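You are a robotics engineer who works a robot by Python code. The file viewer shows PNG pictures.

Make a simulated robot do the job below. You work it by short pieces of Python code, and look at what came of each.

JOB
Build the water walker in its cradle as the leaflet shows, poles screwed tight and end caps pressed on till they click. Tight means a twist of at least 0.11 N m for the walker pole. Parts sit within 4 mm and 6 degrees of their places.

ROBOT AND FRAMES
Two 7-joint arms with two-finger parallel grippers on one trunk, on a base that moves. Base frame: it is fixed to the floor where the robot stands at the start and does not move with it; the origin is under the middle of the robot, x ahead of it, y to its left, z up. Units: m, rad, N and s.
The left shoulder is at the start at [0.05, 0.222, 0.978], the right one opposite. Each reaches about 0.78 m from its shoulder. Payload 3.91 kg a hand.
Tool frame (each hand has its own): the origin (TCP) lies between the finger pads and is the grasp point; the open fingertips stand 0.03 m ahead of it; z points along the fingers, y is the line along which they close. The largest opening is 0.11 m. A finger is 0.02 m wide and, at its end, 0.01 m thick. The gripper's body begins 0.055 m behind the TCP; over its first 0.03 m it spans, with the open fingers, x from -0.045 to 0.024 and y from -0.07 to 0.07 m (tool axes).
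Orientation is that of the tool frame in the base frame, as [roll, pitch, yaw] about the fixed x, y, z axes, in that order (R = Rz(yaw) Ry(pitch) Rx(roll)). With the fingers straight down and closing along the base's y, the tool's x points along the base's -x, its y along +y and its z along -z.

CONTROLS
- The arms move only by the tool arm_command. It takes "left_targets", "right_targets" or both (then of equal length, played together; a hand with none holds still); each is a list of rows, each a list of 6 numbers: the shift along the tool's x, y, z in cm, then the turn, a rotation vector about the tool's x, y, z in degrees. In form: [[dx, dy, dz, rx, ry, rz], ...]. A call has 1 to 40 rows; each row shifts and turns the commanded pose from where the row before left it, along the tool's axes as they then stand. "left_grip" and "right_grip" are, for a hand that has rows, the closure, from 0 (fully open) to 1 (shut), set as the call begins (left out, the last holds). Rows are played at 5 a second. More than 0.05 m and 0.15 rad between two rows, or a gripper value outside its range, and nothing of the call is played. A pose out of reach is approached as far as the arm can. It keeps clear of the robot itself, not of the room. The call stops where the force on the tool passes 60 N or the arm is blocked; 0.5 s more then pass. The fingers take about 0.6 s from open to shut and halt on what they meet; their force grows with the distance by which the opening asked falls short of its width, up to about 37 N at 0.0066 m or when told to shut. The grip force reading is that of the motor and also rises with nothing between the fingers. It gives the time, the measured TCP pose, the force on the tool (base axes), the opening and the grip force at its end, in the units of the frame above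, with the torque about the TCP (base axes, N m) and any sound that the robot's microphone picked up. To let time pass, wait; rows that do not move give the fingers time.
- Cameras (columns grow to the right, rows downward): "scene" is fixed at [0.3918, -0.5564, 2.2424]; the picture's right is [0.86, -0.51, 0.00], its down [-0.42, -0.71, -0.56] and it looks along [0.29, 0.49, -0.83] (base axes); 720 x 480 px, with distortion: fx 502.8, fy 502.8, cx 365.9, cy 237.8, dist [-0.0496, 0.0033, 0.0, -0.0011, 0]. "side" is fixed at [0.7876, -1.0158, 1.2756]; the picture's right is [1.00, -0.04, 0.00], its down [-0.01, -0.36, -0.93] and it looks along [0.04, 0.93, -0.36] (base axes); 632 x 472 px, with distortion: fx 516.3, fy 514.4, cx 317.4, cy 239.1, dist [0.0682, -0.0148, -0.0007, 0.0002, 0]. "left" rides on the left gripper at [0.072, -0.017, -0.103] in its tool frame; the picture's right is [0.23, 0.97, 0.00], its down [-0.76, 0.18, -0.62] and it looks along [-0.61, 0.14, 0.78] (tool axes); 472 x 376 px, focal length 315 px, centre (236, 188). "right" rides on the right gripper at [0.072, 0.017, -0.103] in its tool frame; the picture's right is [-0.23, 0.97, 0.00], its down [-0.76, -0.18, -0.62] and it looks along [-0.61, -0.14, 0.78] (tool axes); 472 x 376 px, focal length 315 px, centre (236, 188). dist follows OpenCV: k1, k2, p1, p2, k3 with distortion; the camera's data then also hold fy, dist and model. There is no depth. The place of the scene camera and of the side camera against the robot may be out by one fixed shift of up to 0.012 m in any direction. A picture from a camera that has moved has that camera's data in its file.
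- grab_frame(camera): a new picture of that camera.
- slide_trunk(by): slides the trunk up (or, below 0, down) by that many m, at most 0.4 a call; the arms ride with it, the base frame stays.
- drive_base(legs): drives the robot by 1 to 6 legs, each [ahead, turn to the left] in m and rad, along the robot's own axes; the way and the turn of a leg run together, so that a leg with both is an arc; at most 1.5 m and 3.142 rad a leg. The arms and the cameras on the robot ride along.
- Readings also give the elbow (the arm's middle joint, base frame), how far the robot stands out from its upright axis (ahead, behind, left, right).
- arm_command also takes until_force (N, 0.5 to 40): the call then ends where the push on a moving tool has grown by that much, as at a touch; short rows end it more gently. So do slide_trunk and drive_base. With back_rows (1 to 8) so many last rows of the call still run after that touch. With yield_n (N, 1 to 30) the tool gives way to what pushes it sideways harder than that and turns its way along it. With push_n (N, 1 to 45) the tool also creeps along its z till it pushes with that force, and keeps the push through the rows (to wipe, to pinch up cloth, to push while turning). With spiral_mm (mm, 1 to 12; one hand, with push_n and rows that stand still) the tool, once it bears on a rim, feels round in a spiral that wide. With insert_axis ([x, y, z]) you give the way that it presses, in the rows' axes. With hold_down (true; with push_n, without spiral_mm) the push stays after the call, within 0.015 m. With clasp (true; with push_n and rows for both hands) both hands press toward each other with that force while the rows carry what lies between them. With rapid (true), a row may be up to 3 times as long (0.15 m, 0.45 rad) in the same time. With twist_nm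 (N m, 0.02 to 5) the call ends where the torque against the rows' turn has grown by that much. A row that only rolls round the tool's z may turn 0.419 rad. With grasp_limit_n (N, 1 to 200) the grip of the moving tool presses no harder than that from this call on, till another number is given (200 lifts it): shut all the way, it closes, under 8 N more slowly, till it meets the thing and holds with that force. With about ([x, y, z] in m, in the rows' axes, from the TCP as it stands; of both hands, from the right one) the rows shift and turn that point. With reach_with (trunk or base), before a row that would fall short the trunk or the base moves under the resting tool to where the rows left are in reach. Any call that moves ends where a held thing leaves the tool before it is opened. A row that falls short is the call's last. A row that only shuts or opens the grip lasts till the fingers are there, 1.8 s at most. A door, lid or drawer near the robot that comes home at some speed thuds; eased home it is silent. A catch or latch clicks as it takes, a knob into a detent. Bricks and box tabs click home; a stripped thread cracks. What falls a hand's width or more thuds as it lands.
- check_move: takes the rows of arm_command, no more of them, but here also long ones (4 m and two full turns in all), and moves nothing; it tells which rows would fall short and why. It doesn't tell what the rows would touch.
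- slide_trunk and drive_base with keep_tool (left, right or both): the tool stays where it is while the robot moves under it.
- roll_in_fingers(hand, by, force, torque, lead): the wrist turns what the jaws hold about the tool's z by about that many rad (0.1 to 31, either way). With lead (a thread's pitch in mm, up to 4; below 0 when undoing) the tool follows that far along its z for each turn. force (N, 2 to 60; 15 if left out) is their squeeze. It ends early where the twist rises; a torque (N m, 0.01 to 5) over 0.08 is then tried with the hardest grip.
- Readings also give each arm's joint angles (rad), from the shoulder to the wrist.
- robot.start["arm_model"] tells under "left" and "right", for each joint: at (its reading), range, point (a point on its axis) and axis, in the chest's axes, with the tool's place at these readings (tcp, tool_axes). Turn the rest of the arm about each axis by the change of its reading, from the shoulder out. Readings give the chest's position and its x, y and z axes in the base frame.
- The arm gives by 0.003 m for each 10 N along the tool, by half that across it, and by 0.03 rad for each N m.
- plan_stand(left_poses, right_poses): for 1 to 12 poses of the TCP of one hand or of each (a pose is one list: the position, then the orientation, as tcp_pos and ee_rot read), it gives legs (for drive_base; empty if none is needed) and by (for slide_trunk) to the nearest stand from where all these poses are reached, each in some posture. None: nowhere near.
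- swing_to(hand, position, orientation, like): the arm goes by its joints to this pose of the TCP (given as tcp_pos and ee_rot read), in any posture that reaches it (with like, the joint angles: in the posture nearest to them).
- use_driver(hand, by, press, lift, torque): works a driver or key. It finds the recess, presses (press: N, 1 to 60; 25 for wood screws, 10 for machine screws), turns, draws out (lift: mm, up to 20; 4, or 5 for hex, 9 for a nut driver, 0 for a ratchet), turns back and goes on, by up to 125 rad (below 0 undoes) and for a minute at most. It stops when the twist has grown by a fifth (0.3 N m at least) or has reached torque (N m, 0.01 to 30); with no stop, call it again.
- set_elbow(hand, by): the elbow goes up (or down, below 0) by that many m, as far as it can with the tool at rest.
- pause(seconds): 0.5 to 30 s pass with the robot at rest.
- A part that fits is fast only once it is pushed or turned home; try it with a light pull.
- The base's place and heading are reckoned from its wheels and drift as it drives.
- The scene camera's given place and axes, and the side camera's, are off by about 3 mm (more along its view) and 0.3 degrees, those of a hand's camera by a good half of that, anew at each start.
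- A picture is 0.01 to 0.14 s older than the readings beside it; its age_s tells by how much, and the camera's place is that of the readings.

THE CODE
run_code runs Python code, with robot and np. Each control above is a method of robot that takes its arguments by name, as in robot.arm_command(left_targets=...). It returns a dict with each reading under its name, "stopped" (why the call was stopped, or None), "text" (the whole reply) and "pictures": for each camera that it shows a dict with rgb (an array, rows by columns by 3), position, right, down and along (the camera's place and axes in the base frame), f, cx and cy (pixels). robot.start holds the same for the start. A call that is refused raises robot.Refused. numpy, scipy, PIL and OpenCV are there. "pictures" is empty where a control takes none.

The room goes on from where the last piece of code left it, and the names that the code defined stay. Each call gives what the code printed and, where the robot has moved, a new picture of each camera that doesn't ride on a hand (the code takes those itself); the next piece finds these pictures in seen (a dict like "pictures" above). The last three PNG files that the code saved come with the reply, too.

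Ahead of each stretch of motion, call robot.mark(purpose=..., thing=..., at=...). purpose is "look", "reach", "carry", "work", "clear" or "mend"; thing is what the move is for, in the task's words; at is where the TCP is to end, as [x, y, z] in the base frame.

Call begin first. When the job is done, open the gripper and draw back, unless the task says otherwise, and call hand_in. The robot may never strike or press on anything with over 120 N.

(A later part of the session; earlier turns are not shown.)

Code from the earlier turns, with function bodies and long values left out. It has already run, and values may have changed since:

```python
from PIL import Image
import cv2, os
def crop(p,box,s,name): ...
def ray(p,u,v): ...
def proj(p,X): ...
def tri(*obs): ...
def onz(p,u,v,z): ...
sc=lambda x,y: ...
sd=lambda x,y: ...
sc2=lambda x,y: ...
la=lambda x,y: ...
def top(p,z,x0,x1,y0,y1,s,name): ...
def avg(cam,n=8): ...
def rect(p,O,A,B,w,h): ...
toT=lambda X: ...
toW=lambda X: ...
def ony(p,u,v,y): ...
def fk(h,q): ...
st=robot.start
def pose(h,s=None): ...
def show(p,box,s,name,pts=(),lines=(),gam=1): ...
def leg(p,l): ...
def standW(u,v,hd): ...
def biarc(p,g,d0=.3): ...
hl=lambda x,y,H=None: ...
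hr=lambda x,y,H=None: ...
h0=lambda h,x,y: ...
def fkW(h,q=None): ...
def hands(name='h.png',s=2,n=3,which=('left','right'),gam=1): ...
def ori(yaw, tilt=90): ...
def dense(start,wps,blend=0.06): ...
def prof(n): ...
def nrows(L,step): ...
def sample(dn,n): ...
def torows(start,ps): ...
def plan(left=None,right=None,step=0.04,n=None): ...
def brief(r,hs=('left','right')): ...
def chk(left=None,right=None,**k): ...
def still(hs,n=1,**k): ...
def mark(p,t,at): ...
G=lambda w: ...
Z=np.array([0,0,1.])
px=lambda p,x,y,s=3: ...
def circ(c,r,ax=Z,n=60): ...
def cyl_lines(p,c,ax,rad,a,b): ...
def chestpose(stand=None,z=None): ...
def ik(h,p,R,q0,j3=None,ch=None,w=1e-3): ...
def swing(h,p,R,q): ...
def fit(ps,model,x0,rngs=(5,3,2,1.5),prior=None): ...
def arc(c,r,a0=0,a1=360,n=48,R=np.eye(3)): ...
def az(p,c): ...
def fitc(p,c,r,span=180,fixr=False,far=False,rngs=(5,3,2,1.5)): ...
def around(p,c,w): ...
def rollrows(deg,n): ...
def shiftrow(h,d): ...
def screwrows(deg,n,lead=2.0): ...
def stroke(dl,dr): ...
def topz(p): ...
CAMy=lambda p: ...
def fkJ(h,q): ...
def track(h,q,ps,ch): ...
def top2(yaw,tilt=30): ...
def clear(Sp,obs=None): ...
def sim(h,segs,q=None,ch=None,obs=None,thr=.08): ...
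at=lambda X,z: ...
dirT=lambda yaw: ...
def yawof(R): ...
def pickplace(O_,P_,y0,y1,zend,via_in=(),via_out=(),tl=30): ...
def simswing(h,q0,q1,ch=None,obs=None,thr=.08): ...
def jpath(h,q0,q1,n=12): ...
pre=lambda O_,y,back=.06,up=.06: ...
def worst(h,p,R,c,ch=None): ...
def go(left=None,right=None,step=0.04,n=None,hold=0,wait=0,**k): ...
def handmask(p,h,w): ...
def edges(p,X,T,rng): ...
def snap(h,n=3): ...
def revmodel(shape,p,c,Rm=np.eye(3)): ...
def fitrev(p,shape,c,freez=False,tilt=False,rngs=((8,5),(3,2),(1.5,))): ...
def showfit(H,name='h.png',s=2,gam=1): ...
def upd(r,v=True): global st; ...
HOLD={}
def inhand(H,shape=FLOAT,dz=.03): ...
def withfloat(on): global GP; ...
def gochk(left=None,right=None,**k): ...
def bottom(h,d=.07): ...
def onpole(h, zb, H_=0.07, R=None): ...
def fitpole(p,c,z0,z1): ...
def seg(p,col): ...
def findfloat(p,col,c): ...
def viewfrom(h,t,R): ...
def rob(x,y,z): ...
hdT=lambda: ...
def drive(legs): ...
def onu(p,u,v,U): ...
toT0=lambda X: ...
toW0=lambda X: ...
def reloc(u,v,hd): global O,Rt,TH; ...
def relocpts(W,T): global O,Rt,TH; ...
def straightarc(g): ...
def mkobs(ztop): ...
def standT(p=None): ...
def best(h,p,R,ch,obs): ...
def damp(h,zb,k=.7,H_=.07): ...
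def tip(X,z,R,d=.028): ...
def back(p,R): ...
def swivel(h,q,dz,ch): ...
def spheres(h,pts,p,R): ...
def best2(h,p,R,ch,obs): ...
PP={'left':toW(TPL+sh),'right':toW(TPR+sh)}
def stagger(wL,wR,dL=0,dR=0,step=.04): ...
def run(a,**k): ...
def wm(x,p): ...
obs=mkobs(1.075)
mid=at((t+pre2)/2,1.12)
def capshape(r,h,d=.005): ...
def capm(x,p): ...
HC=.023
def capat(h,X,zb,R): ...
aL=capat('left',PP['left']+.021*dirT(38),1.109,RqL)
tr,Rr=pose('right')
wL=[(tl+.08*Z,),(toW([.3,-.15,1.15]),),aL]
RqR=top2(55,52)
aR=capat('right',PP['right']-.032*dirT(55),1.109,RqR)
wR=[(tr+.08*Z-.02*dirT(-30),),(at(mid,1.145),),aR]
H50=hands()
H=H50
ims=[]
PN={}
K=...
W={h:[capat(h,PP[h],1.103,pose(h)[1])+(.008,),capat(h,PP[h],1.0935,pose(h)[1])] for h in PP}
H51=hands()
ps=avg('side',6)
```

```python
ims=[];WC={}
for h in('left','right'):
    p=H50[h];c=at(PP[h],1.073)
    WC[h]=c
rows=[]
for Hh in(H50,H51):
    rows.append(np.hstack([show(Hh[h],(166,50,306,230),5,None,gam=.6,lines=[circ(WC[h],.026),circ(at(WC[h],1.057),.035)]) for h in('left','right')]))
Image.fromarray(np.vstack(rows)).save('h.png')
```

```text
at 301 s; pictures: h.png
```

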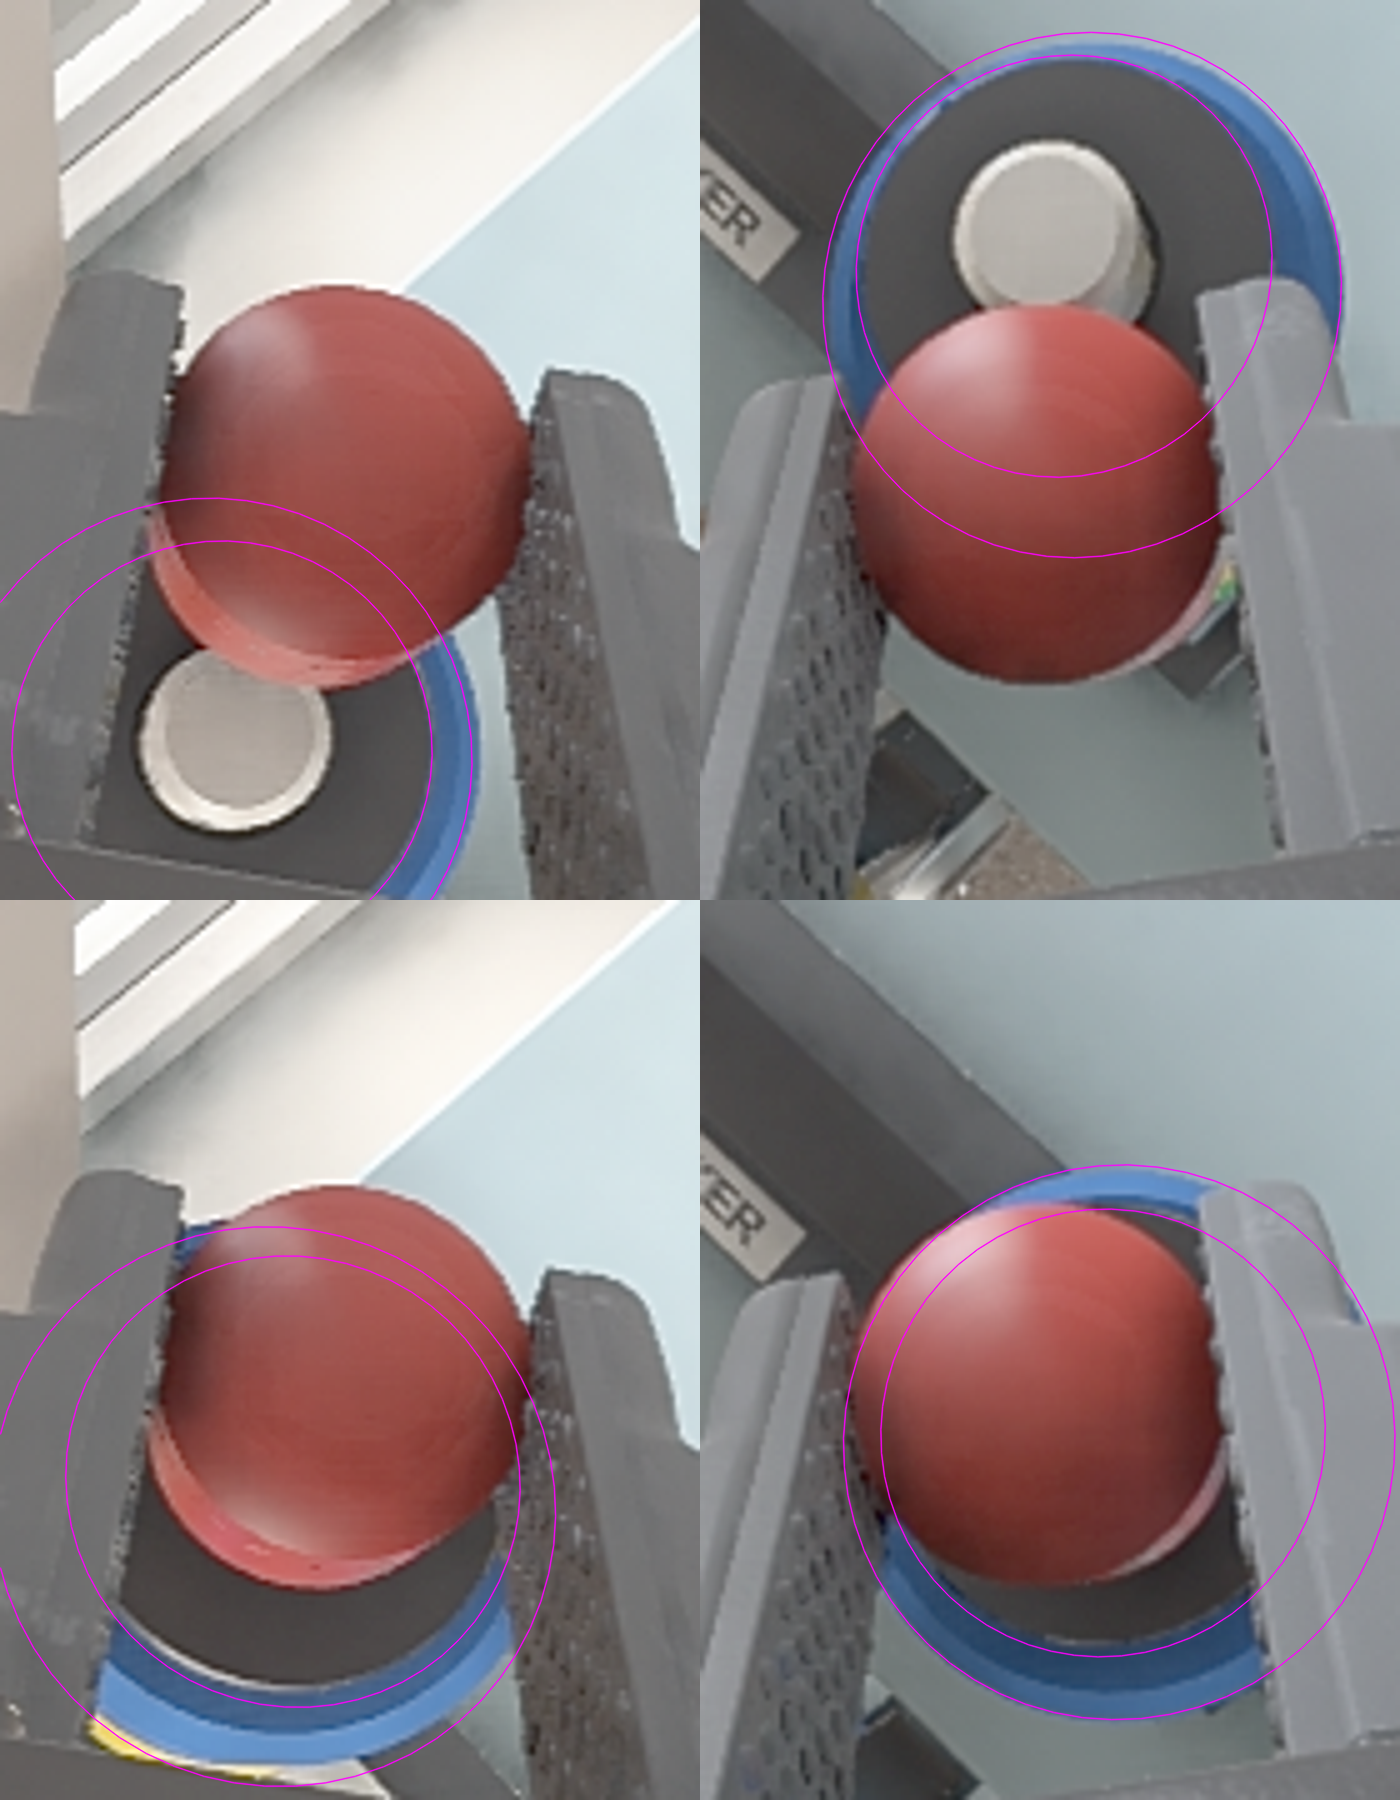

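```python
t,R=pose('left');g=t+[0,-.0005,-.020]
mark('work','red end cap',g)
r=go(left=[(t+[0,-.0005,-.002],R,.001),(g,R)],step=.002,until_force=8)
print(bottom('left',HC)-PP['left']);print(r['text'][:900])
```

```text
t 303.5 stopped: None chest z 1.2269
  >> left joints allow a turn about the tool's z of: [1.745, -5.76]
  >> heard: snap
  left [0.4488 0.3657 1.1077] T [ 0.0925 -0.0755  1.1077] z [ 0.3291  0.6359 -0.6981] F [-0.4, 1.5, 5.5]  M [-0.05, 0.06, 0.0] w 0.0325 37.0 
    q [1.311, 2.295, -1.381, 2.435, 0.993, -0.935, -2.084] elbT [-0.3    -0.1404  1.2753]
[-0.0001  0.0009 -0.0162]
t: 303.5
left_tcp_pos: [0.449, 0.3651, 1.1084]
left_ee_rot: [-3.134, -0.798, 1.083]
left_contact_force: [-0.4, 1.5, 5.5]
left_moment: [-0.05, 0.06, 0.0]
left_grip_width: 0.0325
left_grasp_force: 37.0
left_joint angles: [1.311, 2.295, -1.381, 2.435, 0.993, -0.935, -2.084]
left_elbow: [0.1177, 0.1451, 1.2753]
right_tcp_pos: [0.6423, -0.0299, 1.1303]
right_ee_rot: [3.141, -0.665, 1.384]
right_contact_force: [-0.1, 0.0, -0.1]
right_moment: [0.03, -0.01, -0.02]
right_grip_width: 0.0324
right_grasp_force: 37.4
right_joint angles: [1.911, 0.239, -1.578, 2.363, 1.197, -1.18, -1.78]
right_elbow: [0.8441, -0.3221, 1.3248]
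left joints allow a turn about the tool's z of: [1.745, -5.76]
trunk travel left (down, up): [-0.47, 0.013]
robot x, y, heading: [0.4319, -0.2184, 0.45]
stands out: [0.398, 0.293, 0.554, 0.334]
chest position: [0.4325, -0.2171, 1.2269]
chest axes: [[0.8998, 0.4364, 0.0003], [-0.4
at 304 s; pictures: scene, side
```

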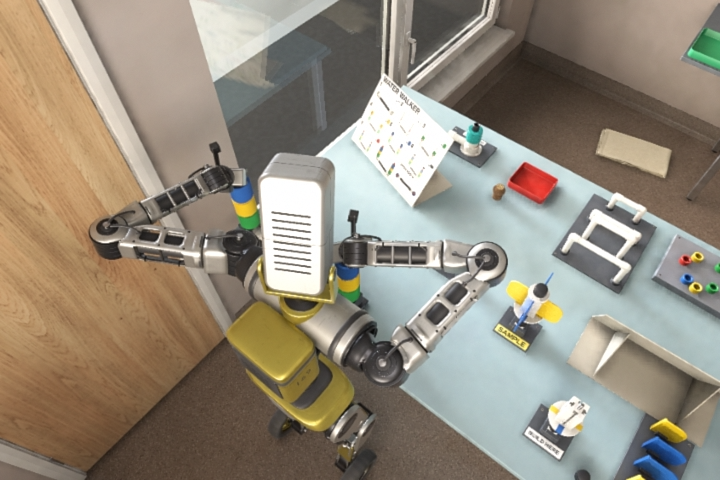

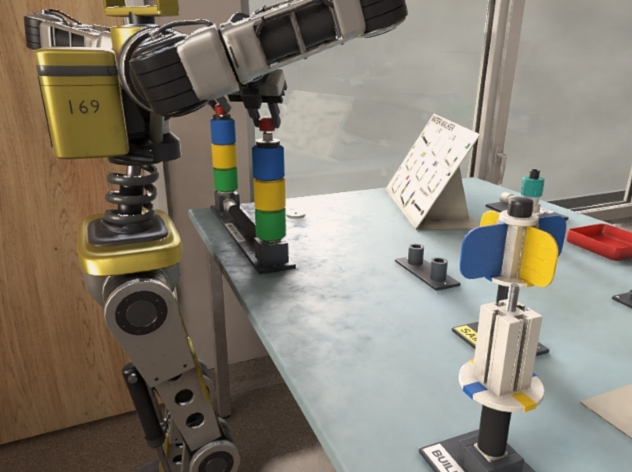

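```python
print(r['text'][900:])
H52=hands()
ps=avg('side',6);show(ps,(190,85,300,160),12,'s.png');
```

```text
364, 0.8998, 0.0002], [-0.0002, -0.0003, 1.0]]
heard: snap
at 304 s; pictures: h.png, s.png
```

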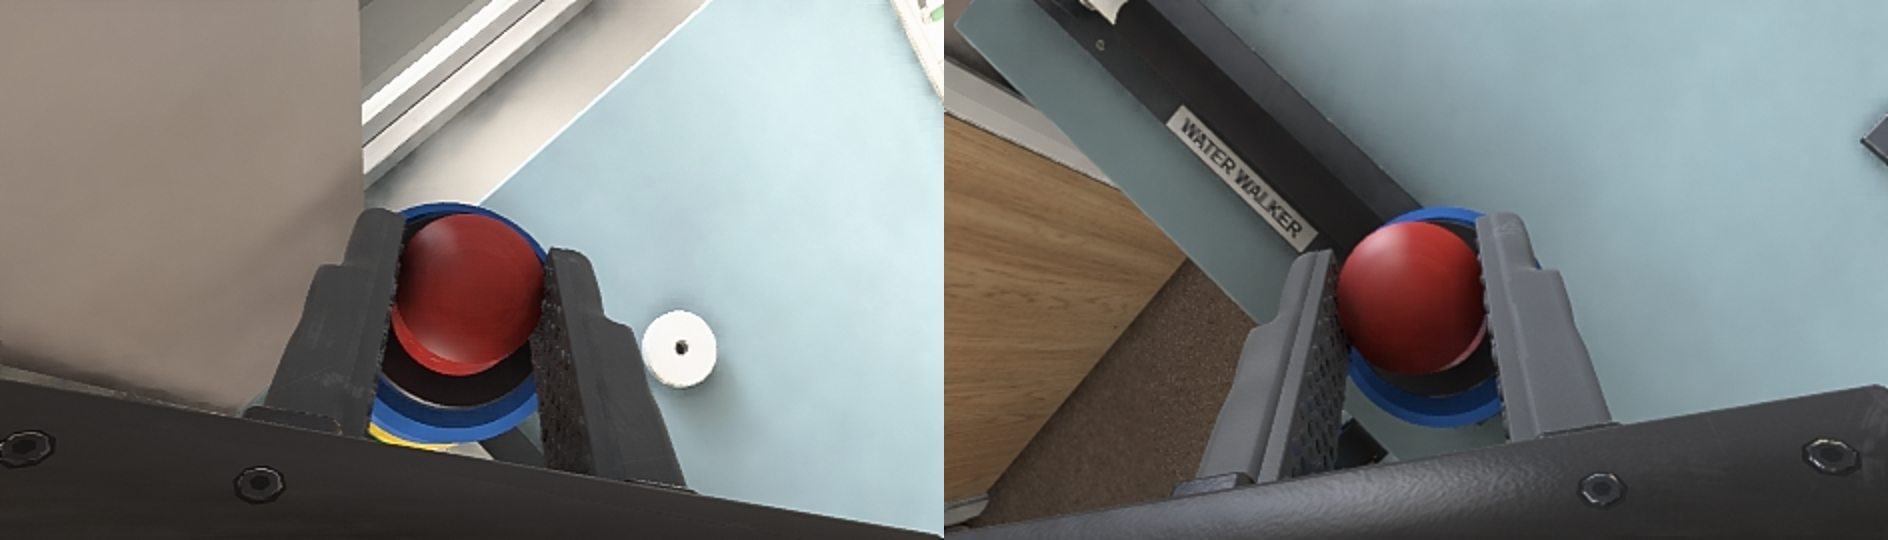

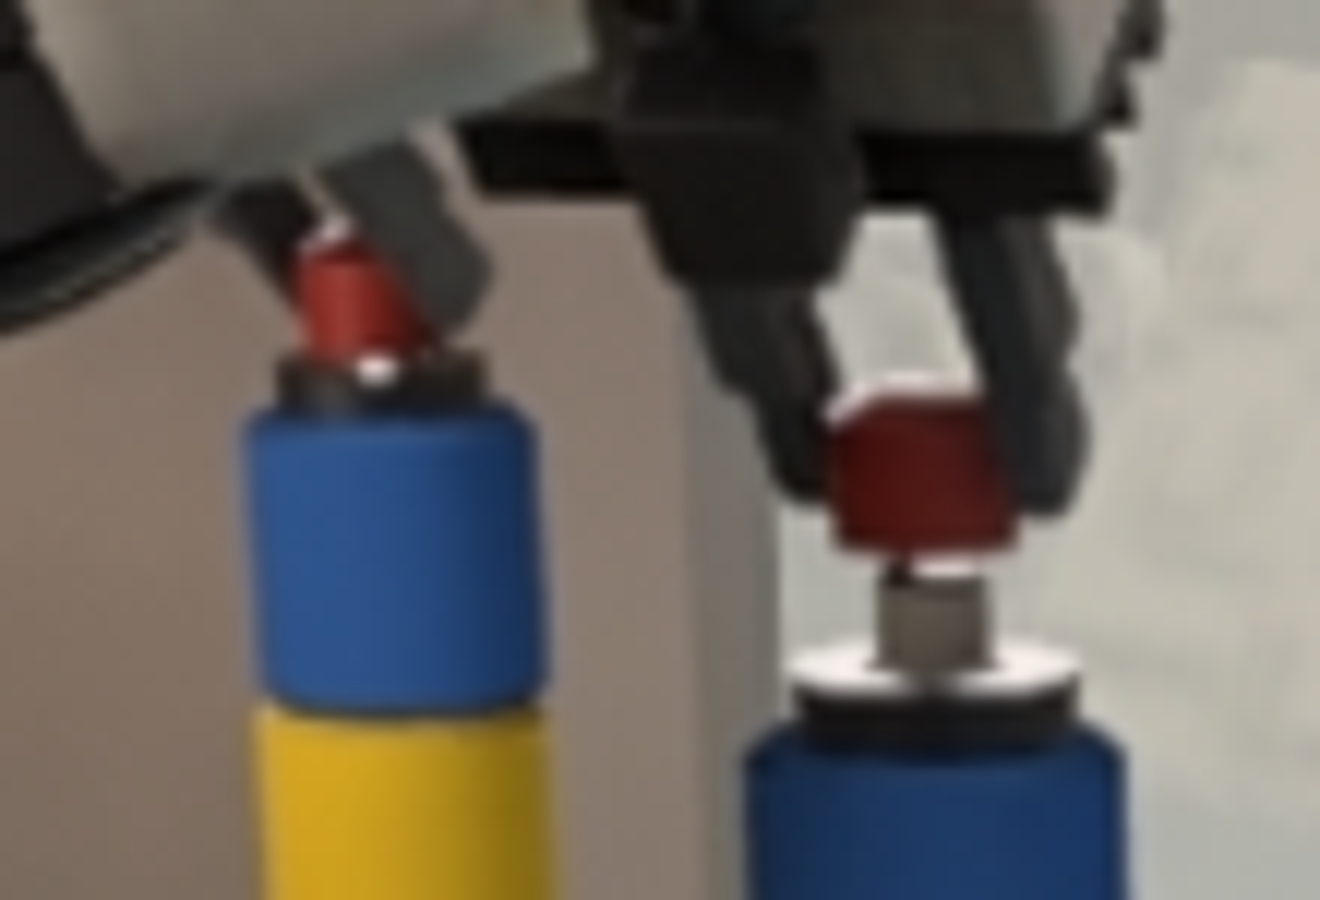

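```python
t,R=pose('right');d=np.array([.0009,.0013,0]);g=t+d-.024*Z
mark('work','red end cap',g)
r=go(right=[(t+d-.003*Z,R,.001),(g,R)],step=.002,until_force=10)
print(bottom('right',HC)-PP['right'])
H53=hands()
ps=avg('side',6);show(ps,(190,85,300,160),12,'s.png');
```

```text
t 307.3 stopped: stopped in row 16 (right hand): the force on the tool changed by as much as was asked; the commanded pose now lies on the row's line, as far along as the tool got chest z 1.2267
  >> right joints allow a turn about the tool's z of: [5.411, -2.967]
  >> heard: snap
  >> stopped in row 16 (right hand): the force on the tool changed by as much as was asked; the commanded pose now lies on the row's line, as far along as the tool got
  right [ 0.6438 -0.0293  1.1103] T [ 0.1079 -0.5158  1.1103] z [ 0.114   0.6019 -0.7904] F [0.8, -1.9, 0.2]  M [-0.01, 0.0, 0.0] w 0.0324 35.9 
    q [1.873, 0.225, -1.632, 2.365, 1.124, -1.171, -1.759] elbT [ 0.1757 -0.8565  1.3138]
[ 0.0011  0.0002 -0.0147]
at 307 s; pictures: scene, side, h.png, s.png
```

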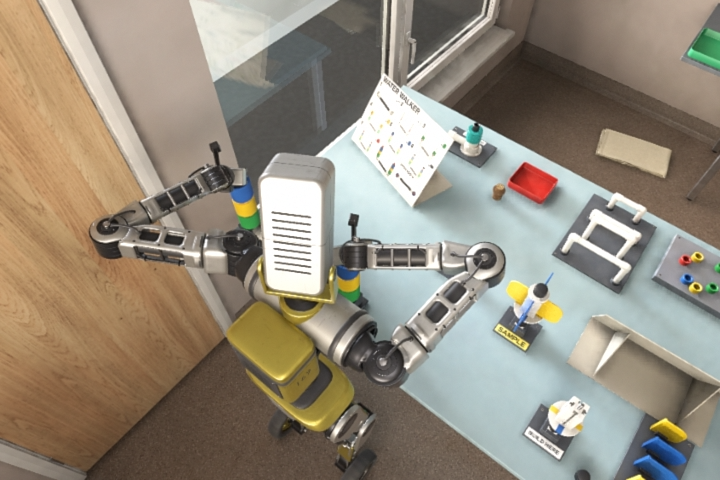

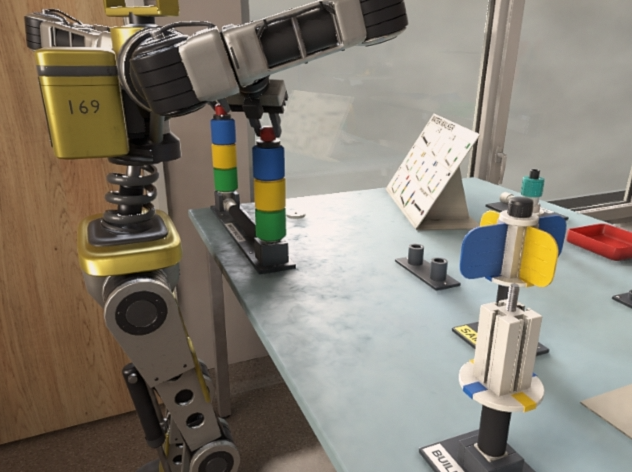

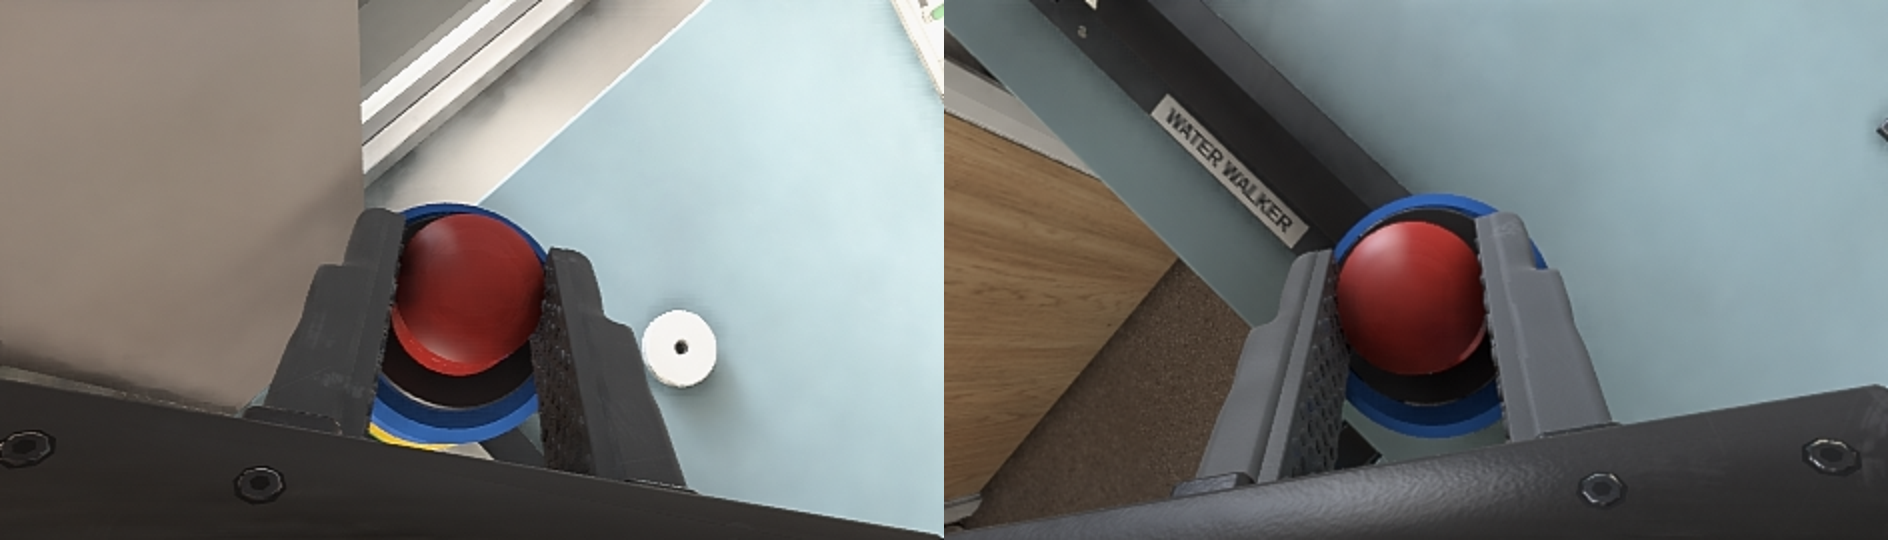

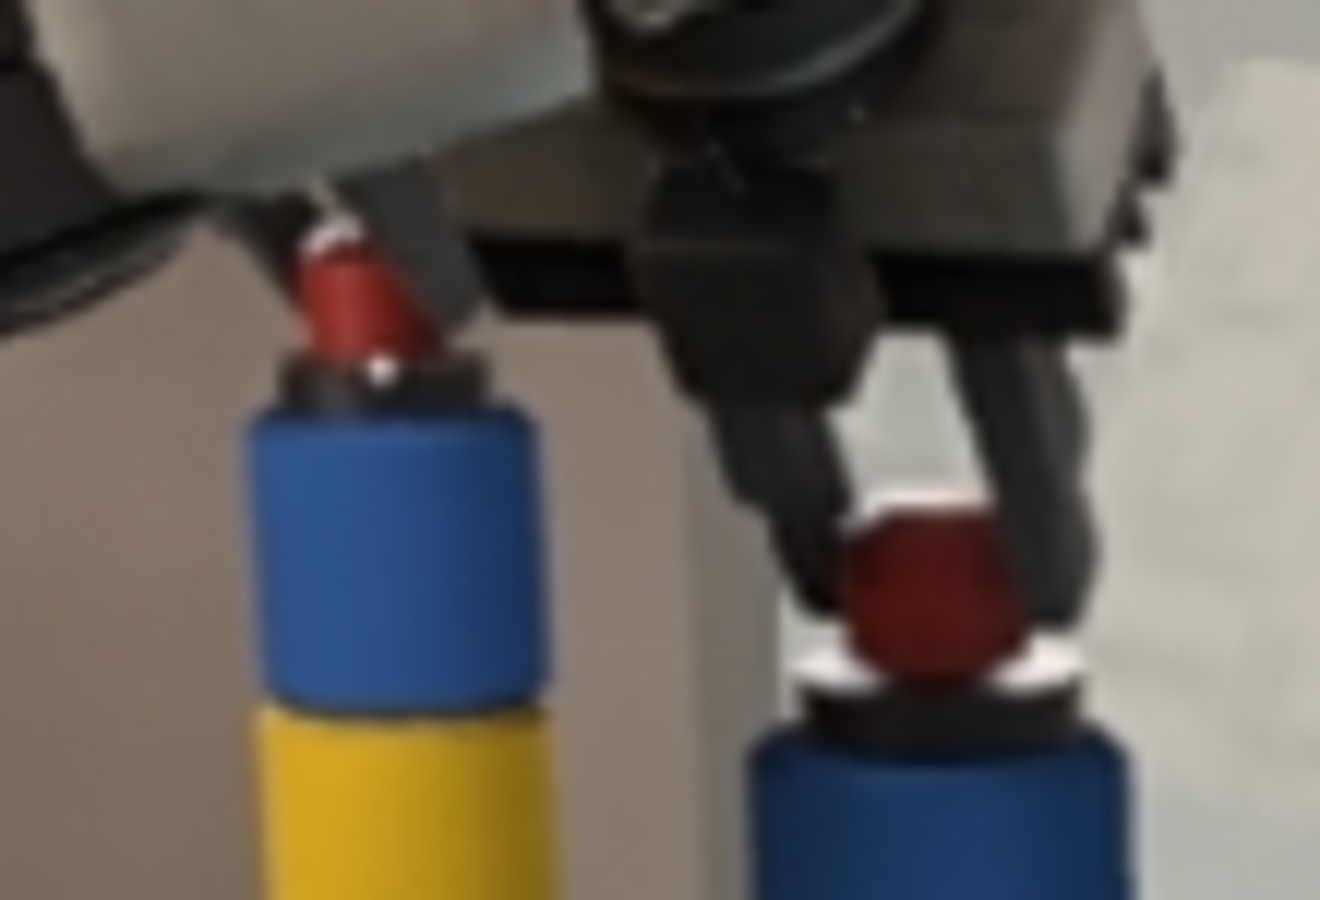

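```python
tl,Rl=pose('left');tr,Rr=pose('right');print(tl,tr,st['left_contact_force'])
mark('work','red end caps',tl)
r=go(left=[(tl-.0025*Z,Rl)],right=[(tr-.004*Z,Rr)],n=3,hold=2)
print(pose('left')[0]-tl,pose('right')[0]-tr)
```

```text
[0.4497 0.3666 1.1086] [ 0.6438 -0.0293  1.1103] [-0.5, 0.4, 0.2]
t 308.3 stopped: None chest z 1.2283
  >> left joints allow a turn about the tool's z of: [1.92, -5.76]
  >> right joints allow a turn about the tool's z of: [5.411, -3.142]
  left [0.4485 0.3649 1.1095] T [ 0.092  -0.0761  1.1095] z [ 0.3307  0.6355 -0.6977] F [-0.2, 2.1, 6.7] [-0.77, 2.35, 6.28] M [-0.03, 0.04, -0.04] w 0.0325 37.1 
    q [1.307, 2.293, -1.382, 2.433, 0.991, -0.932, -2.082] elbT [-0.3006 -0.1454  1.2782]
  right [ 0.6422 -0.0283  1.1102] T [ 0.1068 -0.5142  1.1102] z [ 0.1154  0.6066 -0.7866] F [0.8, -3.8, 10.3] [1.14, -3.98, 9.9] M [-0.08, -0.03, -0.01] w 0.0324 36.8 
    q [1.871, 0.222, -1.634, 2.367, 1.115, -1.173, -1.752] elbT [ 0.1777 -0.8568  1.3163]
[-0.0012 -0.0016  0.0009] [-0.0016  0.001  -0.0001]
at 308 s; pictures: scene, side
```

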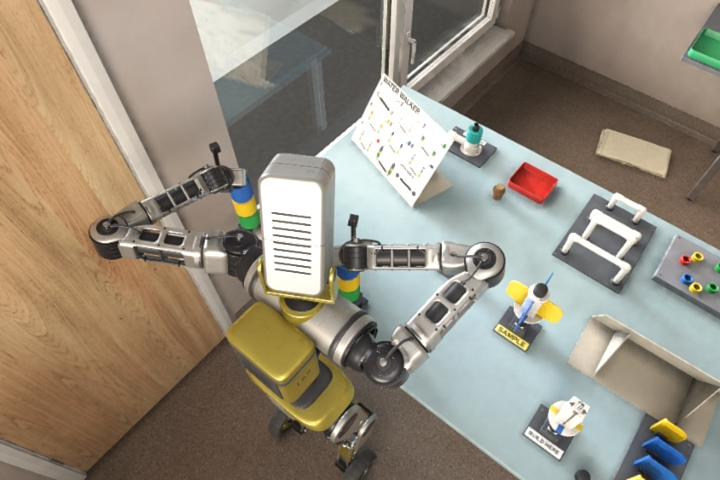

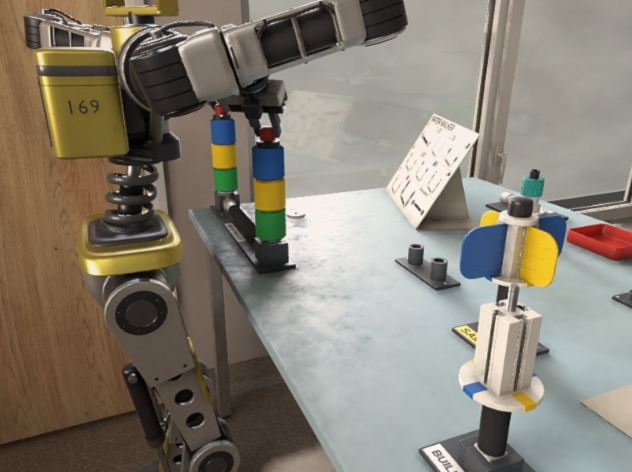

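```python
tl,Rl=pose('left');tr,Rr=pose('right')
mark('work','red end caps',tl)
r=go(left=[(tl+.0038*Z,Rl)],right=[(tr+.0053*Z,Rr)],n=3,hold=3)
print(pose('left')[0]-tl,pose('right')[0]-tr)
ps=avg('side',6);show(ps,(190,85,300,160),12,'s.png');
```

```text
t 309.6 stopped: None chest z 1.2272
  >> left joints allow a turn about the tool's z of: [1.745, -5.76]
  >> right joints allow a turn about the tool's z of: [5.236, -2.967]
  left [0.4497 0.3667 1.1088] T [ 0.0937 -0.0749  1.1088] z [ 0.3286  0.6321 -0.7018] F [-1.0, 1.1, -3.8] [-0.79, 1.1, -3.16] M [-0.03, 0.05, -0.02] w 0.0325 36.6 
    q [1.304, 2.29, -1.372, 2.428, 1.005, -0.937, -2.089] elbT [-0.2987 -0.1432  1.2783]
  right [ 0.6427 -0.027   1.1112] T [ 0.1078 -0.5132  1.1112] z [ 0.1149  0.6013 -0.7908] F [1.7, -3.3, -0.8] [2.02, -3.12, -1.36] M [-0.04, 0.02, -0.03] w 0.0324 37.6 
    q [1.874, 0.22, -1.628, 2.361, 1.127, -1.173, -1.756] elbT [ 0.1764 -0.8571  1.314 ]
[ 0.0012  0.0017 -0.0007] [0.0005 0.0013 0.001 ]
at 310 s; pictures: scene, side, s.png
```

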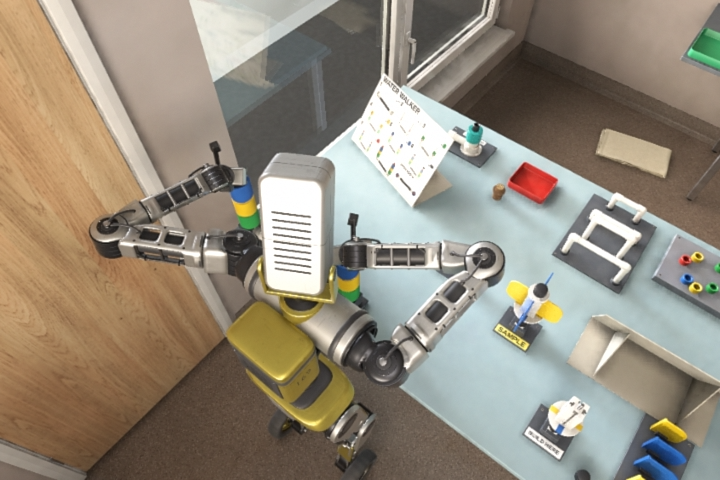

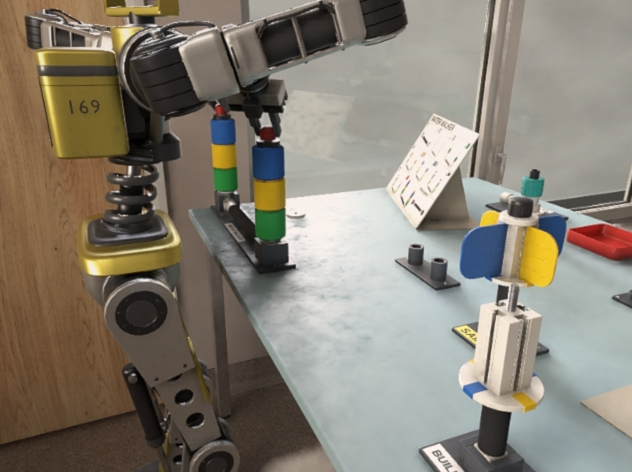

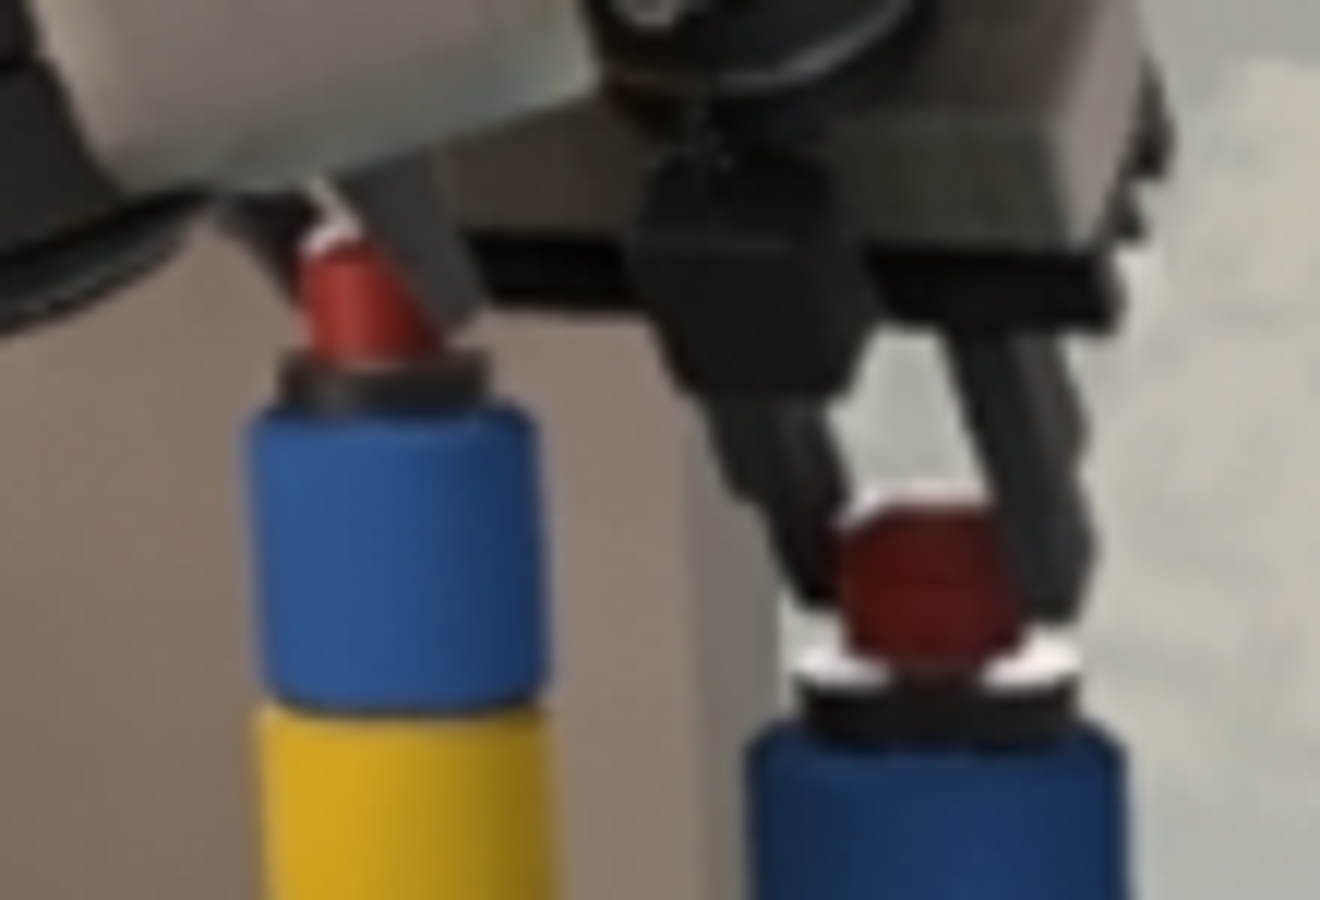

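```python
tl,Rl=pose('left');tr,Rr=pose('right')
wL=[(tl+.06*Z,Rl),(tl+.13*Z+.03*dirT(20),Rl)];wR=[(tr+.06*Z,Rr),(tr+.13*Z+.05*dirT(0),Rr)]
sim('left',[('up',wL)],obs=obs);sim('right',[('up',wR)],obs=obs)
c=robot.check_move(**plan(wL,wR))['text'];print(c);assert c.startswith('every')
mark('clear','red end caps',wL[-1][0])
r=go(left=[(tl-.0013*Z,Rl)],right=[(tr-.0013*Z+[0,-.0007,0],Rr)],n=1,hold=2,left_grip=G(.07),right_grip=G(.07))
assert min(st['left_grip_width'],st['right_grip_width'])>.06
r=go(left=wL,right=wR,step=.03)
H54=hands()
ps=avg('side',6);pc=avg('scene',4)
Image.fromarray(np.hstack([show(ps,(180,85,320,285),5,None),show(pc,(200,140,400,340),5,None)])).save('s.png')
```

```text
l up n 6 err 0.000 dq 0.07 q [ 1.22  2.14 -0.8   2.2   1.43 -1.28 -2.31] elb [-0.26 -0.12  1.29] {'PL.hand': 0.037, 'GL.hand': 0.021}
r up n 7 err 0.000 dq 0.05 q [ 2.04  0.32 -1.37  2.07  1.6  -1.24 -2.18] elb [ 0.15 -0.89  1.36] {'PR.hand': 0.035, 'GR.hand': 0.019}
every row is in reach
t 310.3 stopped: None chest z 1.2273
  >> left joints allow a turn about the tool's z of: [1.745, -5.76]
  >> right joints allow a turn about the tool's z of: [5.411, -2.967]
  left [0.4501 0.3667 1.1089] T [ 0.0942 -0.0751  1.1089] z [ 0.3306  0.6376 -0.6958] F [0.4, -0.4, 0.2] [0.04, -0.02, 0.24] M [-0.02, -0.02, -0.01] w 0.0698 0.1 
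    q [1.306, 2.292, -1.384, 2.435, 0.983, -0.93, -2.075] elbT [-0.2987 -0.1432  1.2783]
  right [ 0.6418 -0.0285  1.1094] T [ 0.1064 -0.5141  1.1094] z [ 0.1141  0.6017 -0.7905] F [-0.4, 0.0, 0.4] [-0.26, 0.13, 0.2] M [0.01, 0.01, 0.02] w 0.0698 0.0 
    q [1.873, 0.216, -1.632, 2.363, 1.122, -1.175, -1.752] elbT [ 0.1745 -0.8601  1.3165]
t 312.3 stopped: None chest z 1.2275
  >> left joints allow a turn about the tool's z of: [0.698, -5.236]
  >> right joints allow a turn about the tool's z of: [5.236, -0.698]
  left [0.4703 0.3855 1.2357] T [ 0.1203 -0.0663  1.2357] z [ 0.3275  0.632  -0.7023] F [-0.2, -0.4, 0.5]  M [-0.01, 0.04, 0.01] w 0.0698 0.0 
    q [1.225, 2.15, -0.812, 2.213, 1.429, -1.271, -2.3] elbT [-0.2619 -0.1222  1.2908]
  right [ 0.6895 -0.0068  1.2416] T [ 0.1588 -0.514   1.2416] z [ 0.1137  0.6006 -0.7914] F [0.4, -0.2, 0.1]  M [0.0, -0.01, 0.01] w 0.0698 0.1 
    q [2.028, 0.325, -1.367, 2.07, 1.599, -1.243, -2.19] elbT [ 0.1529 -0.8882  1.3569]
at 312 s; pictures: scene, side, h.png, s.png
```

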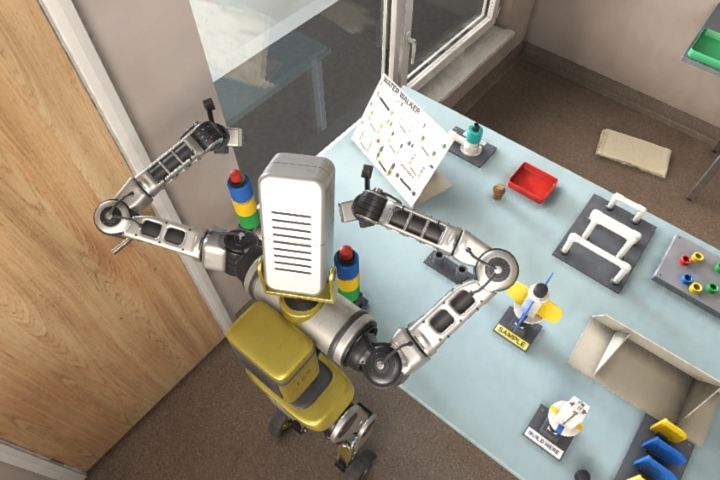

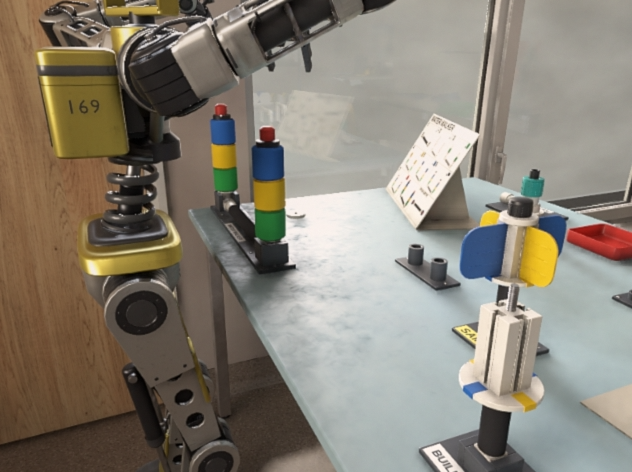

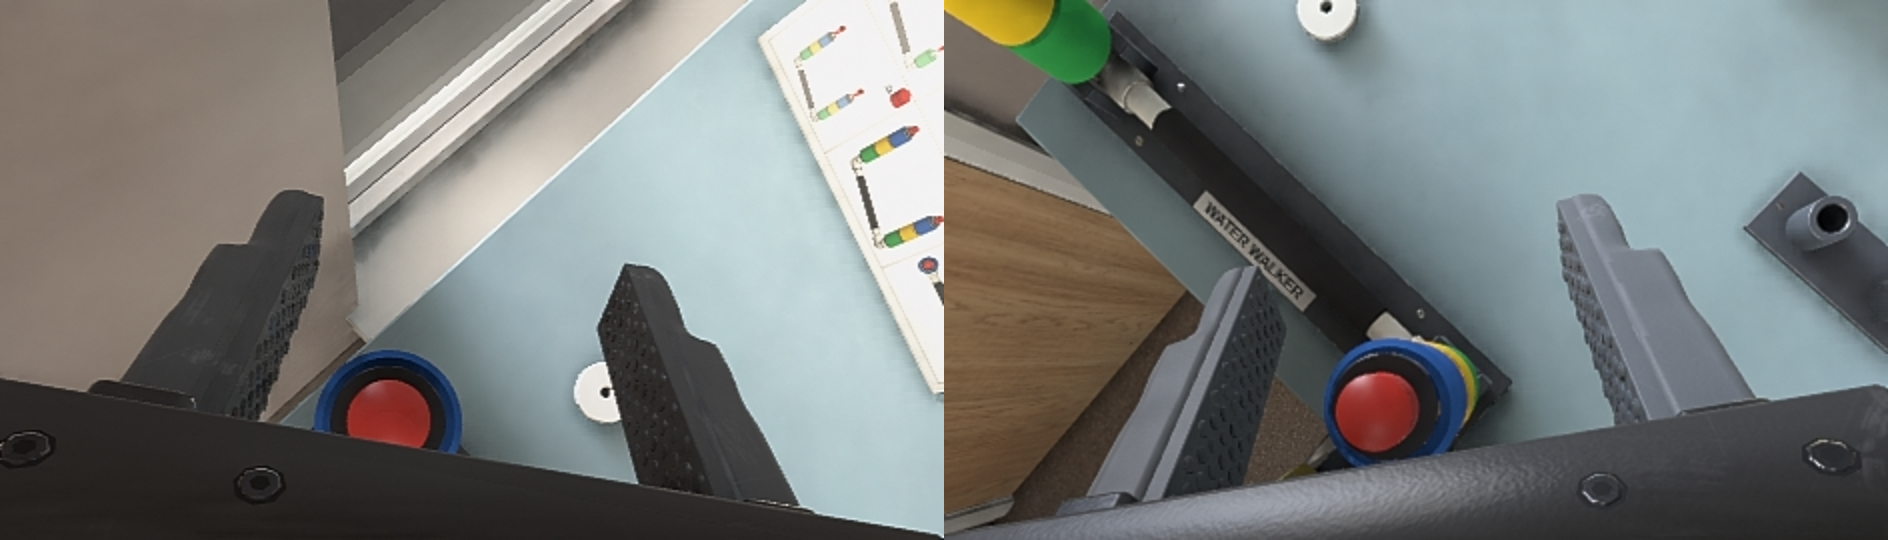

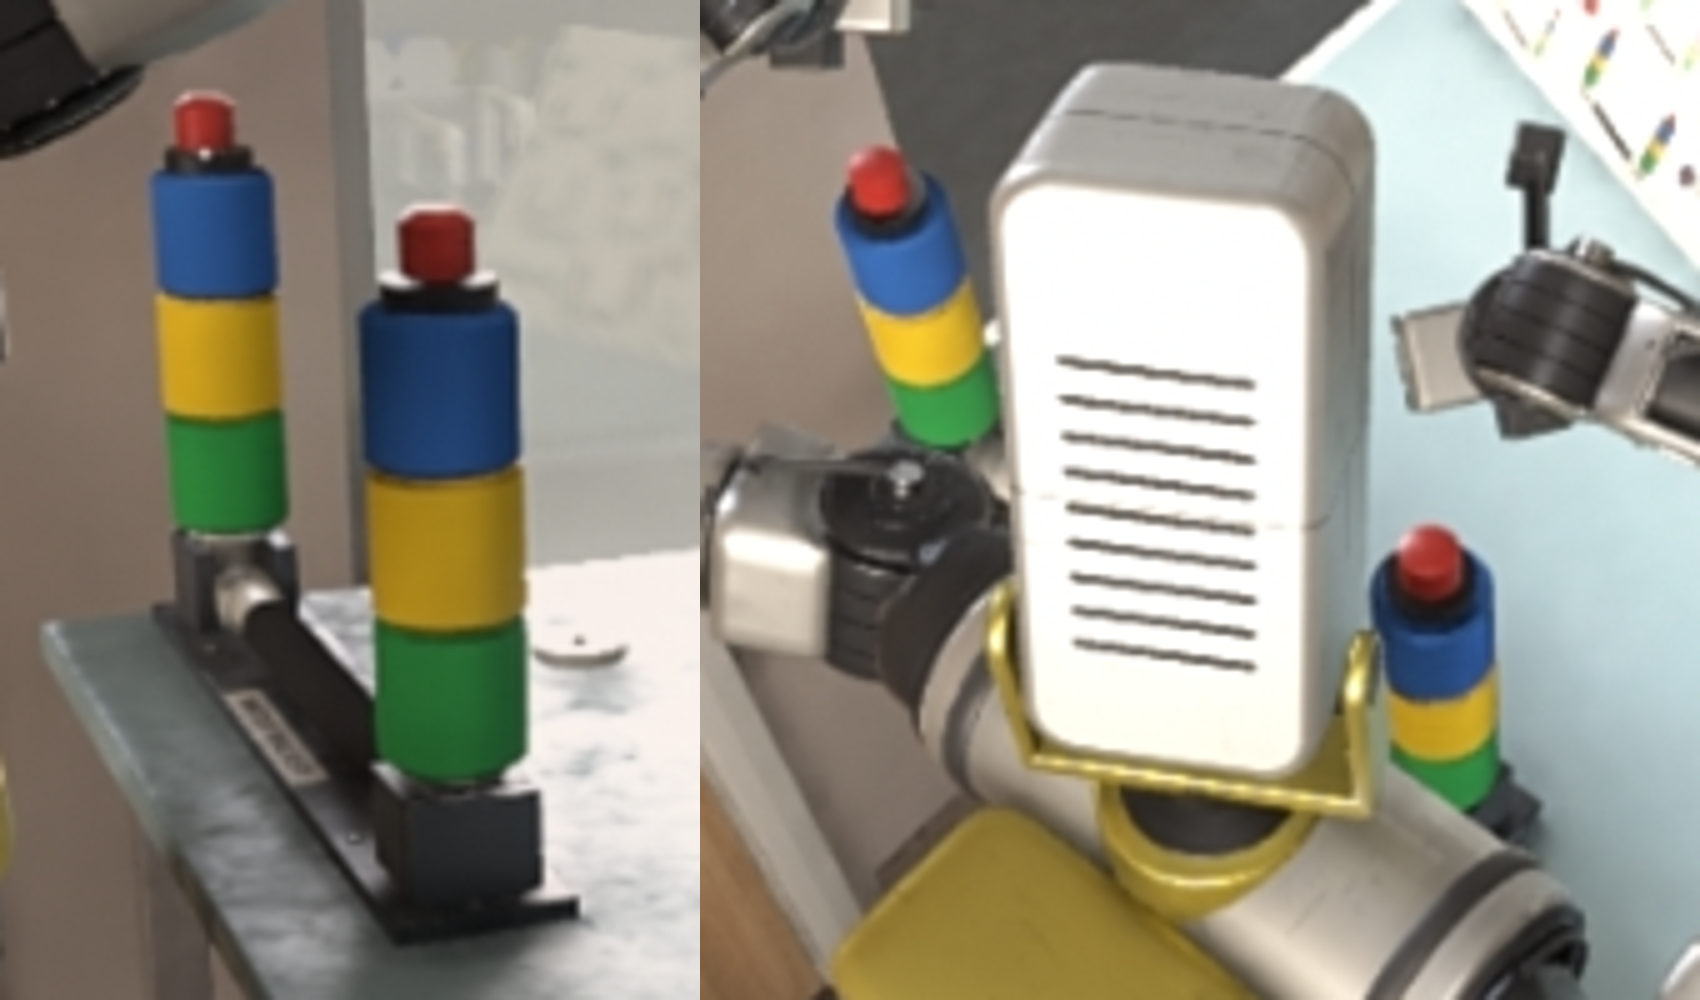

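```python
P0=robot.start['pictures']
a=np.hstack([P0['scene']['rgb'],pc['rgb'].astype(np.uint8)]);b=np.hstack([P0['side']['rgb'],ps['rgb'].astype(np.uint8)])
b=np.pad(b,((0,0),(0,a.shape[1]-b.shape[1]),(0,0)))
Image.fromarray(np.vstack([a,b])).save('s.png')
d=np.abs(P0['scene']['rgb'].astype(float)-pc['rgb']);Image.fromarray(np.clip(d*3,0,255).astype(np.uint8)).resize((1440,960)).save('d.png')
```

```text
at 312 s; pictures: s.png, d.png
```

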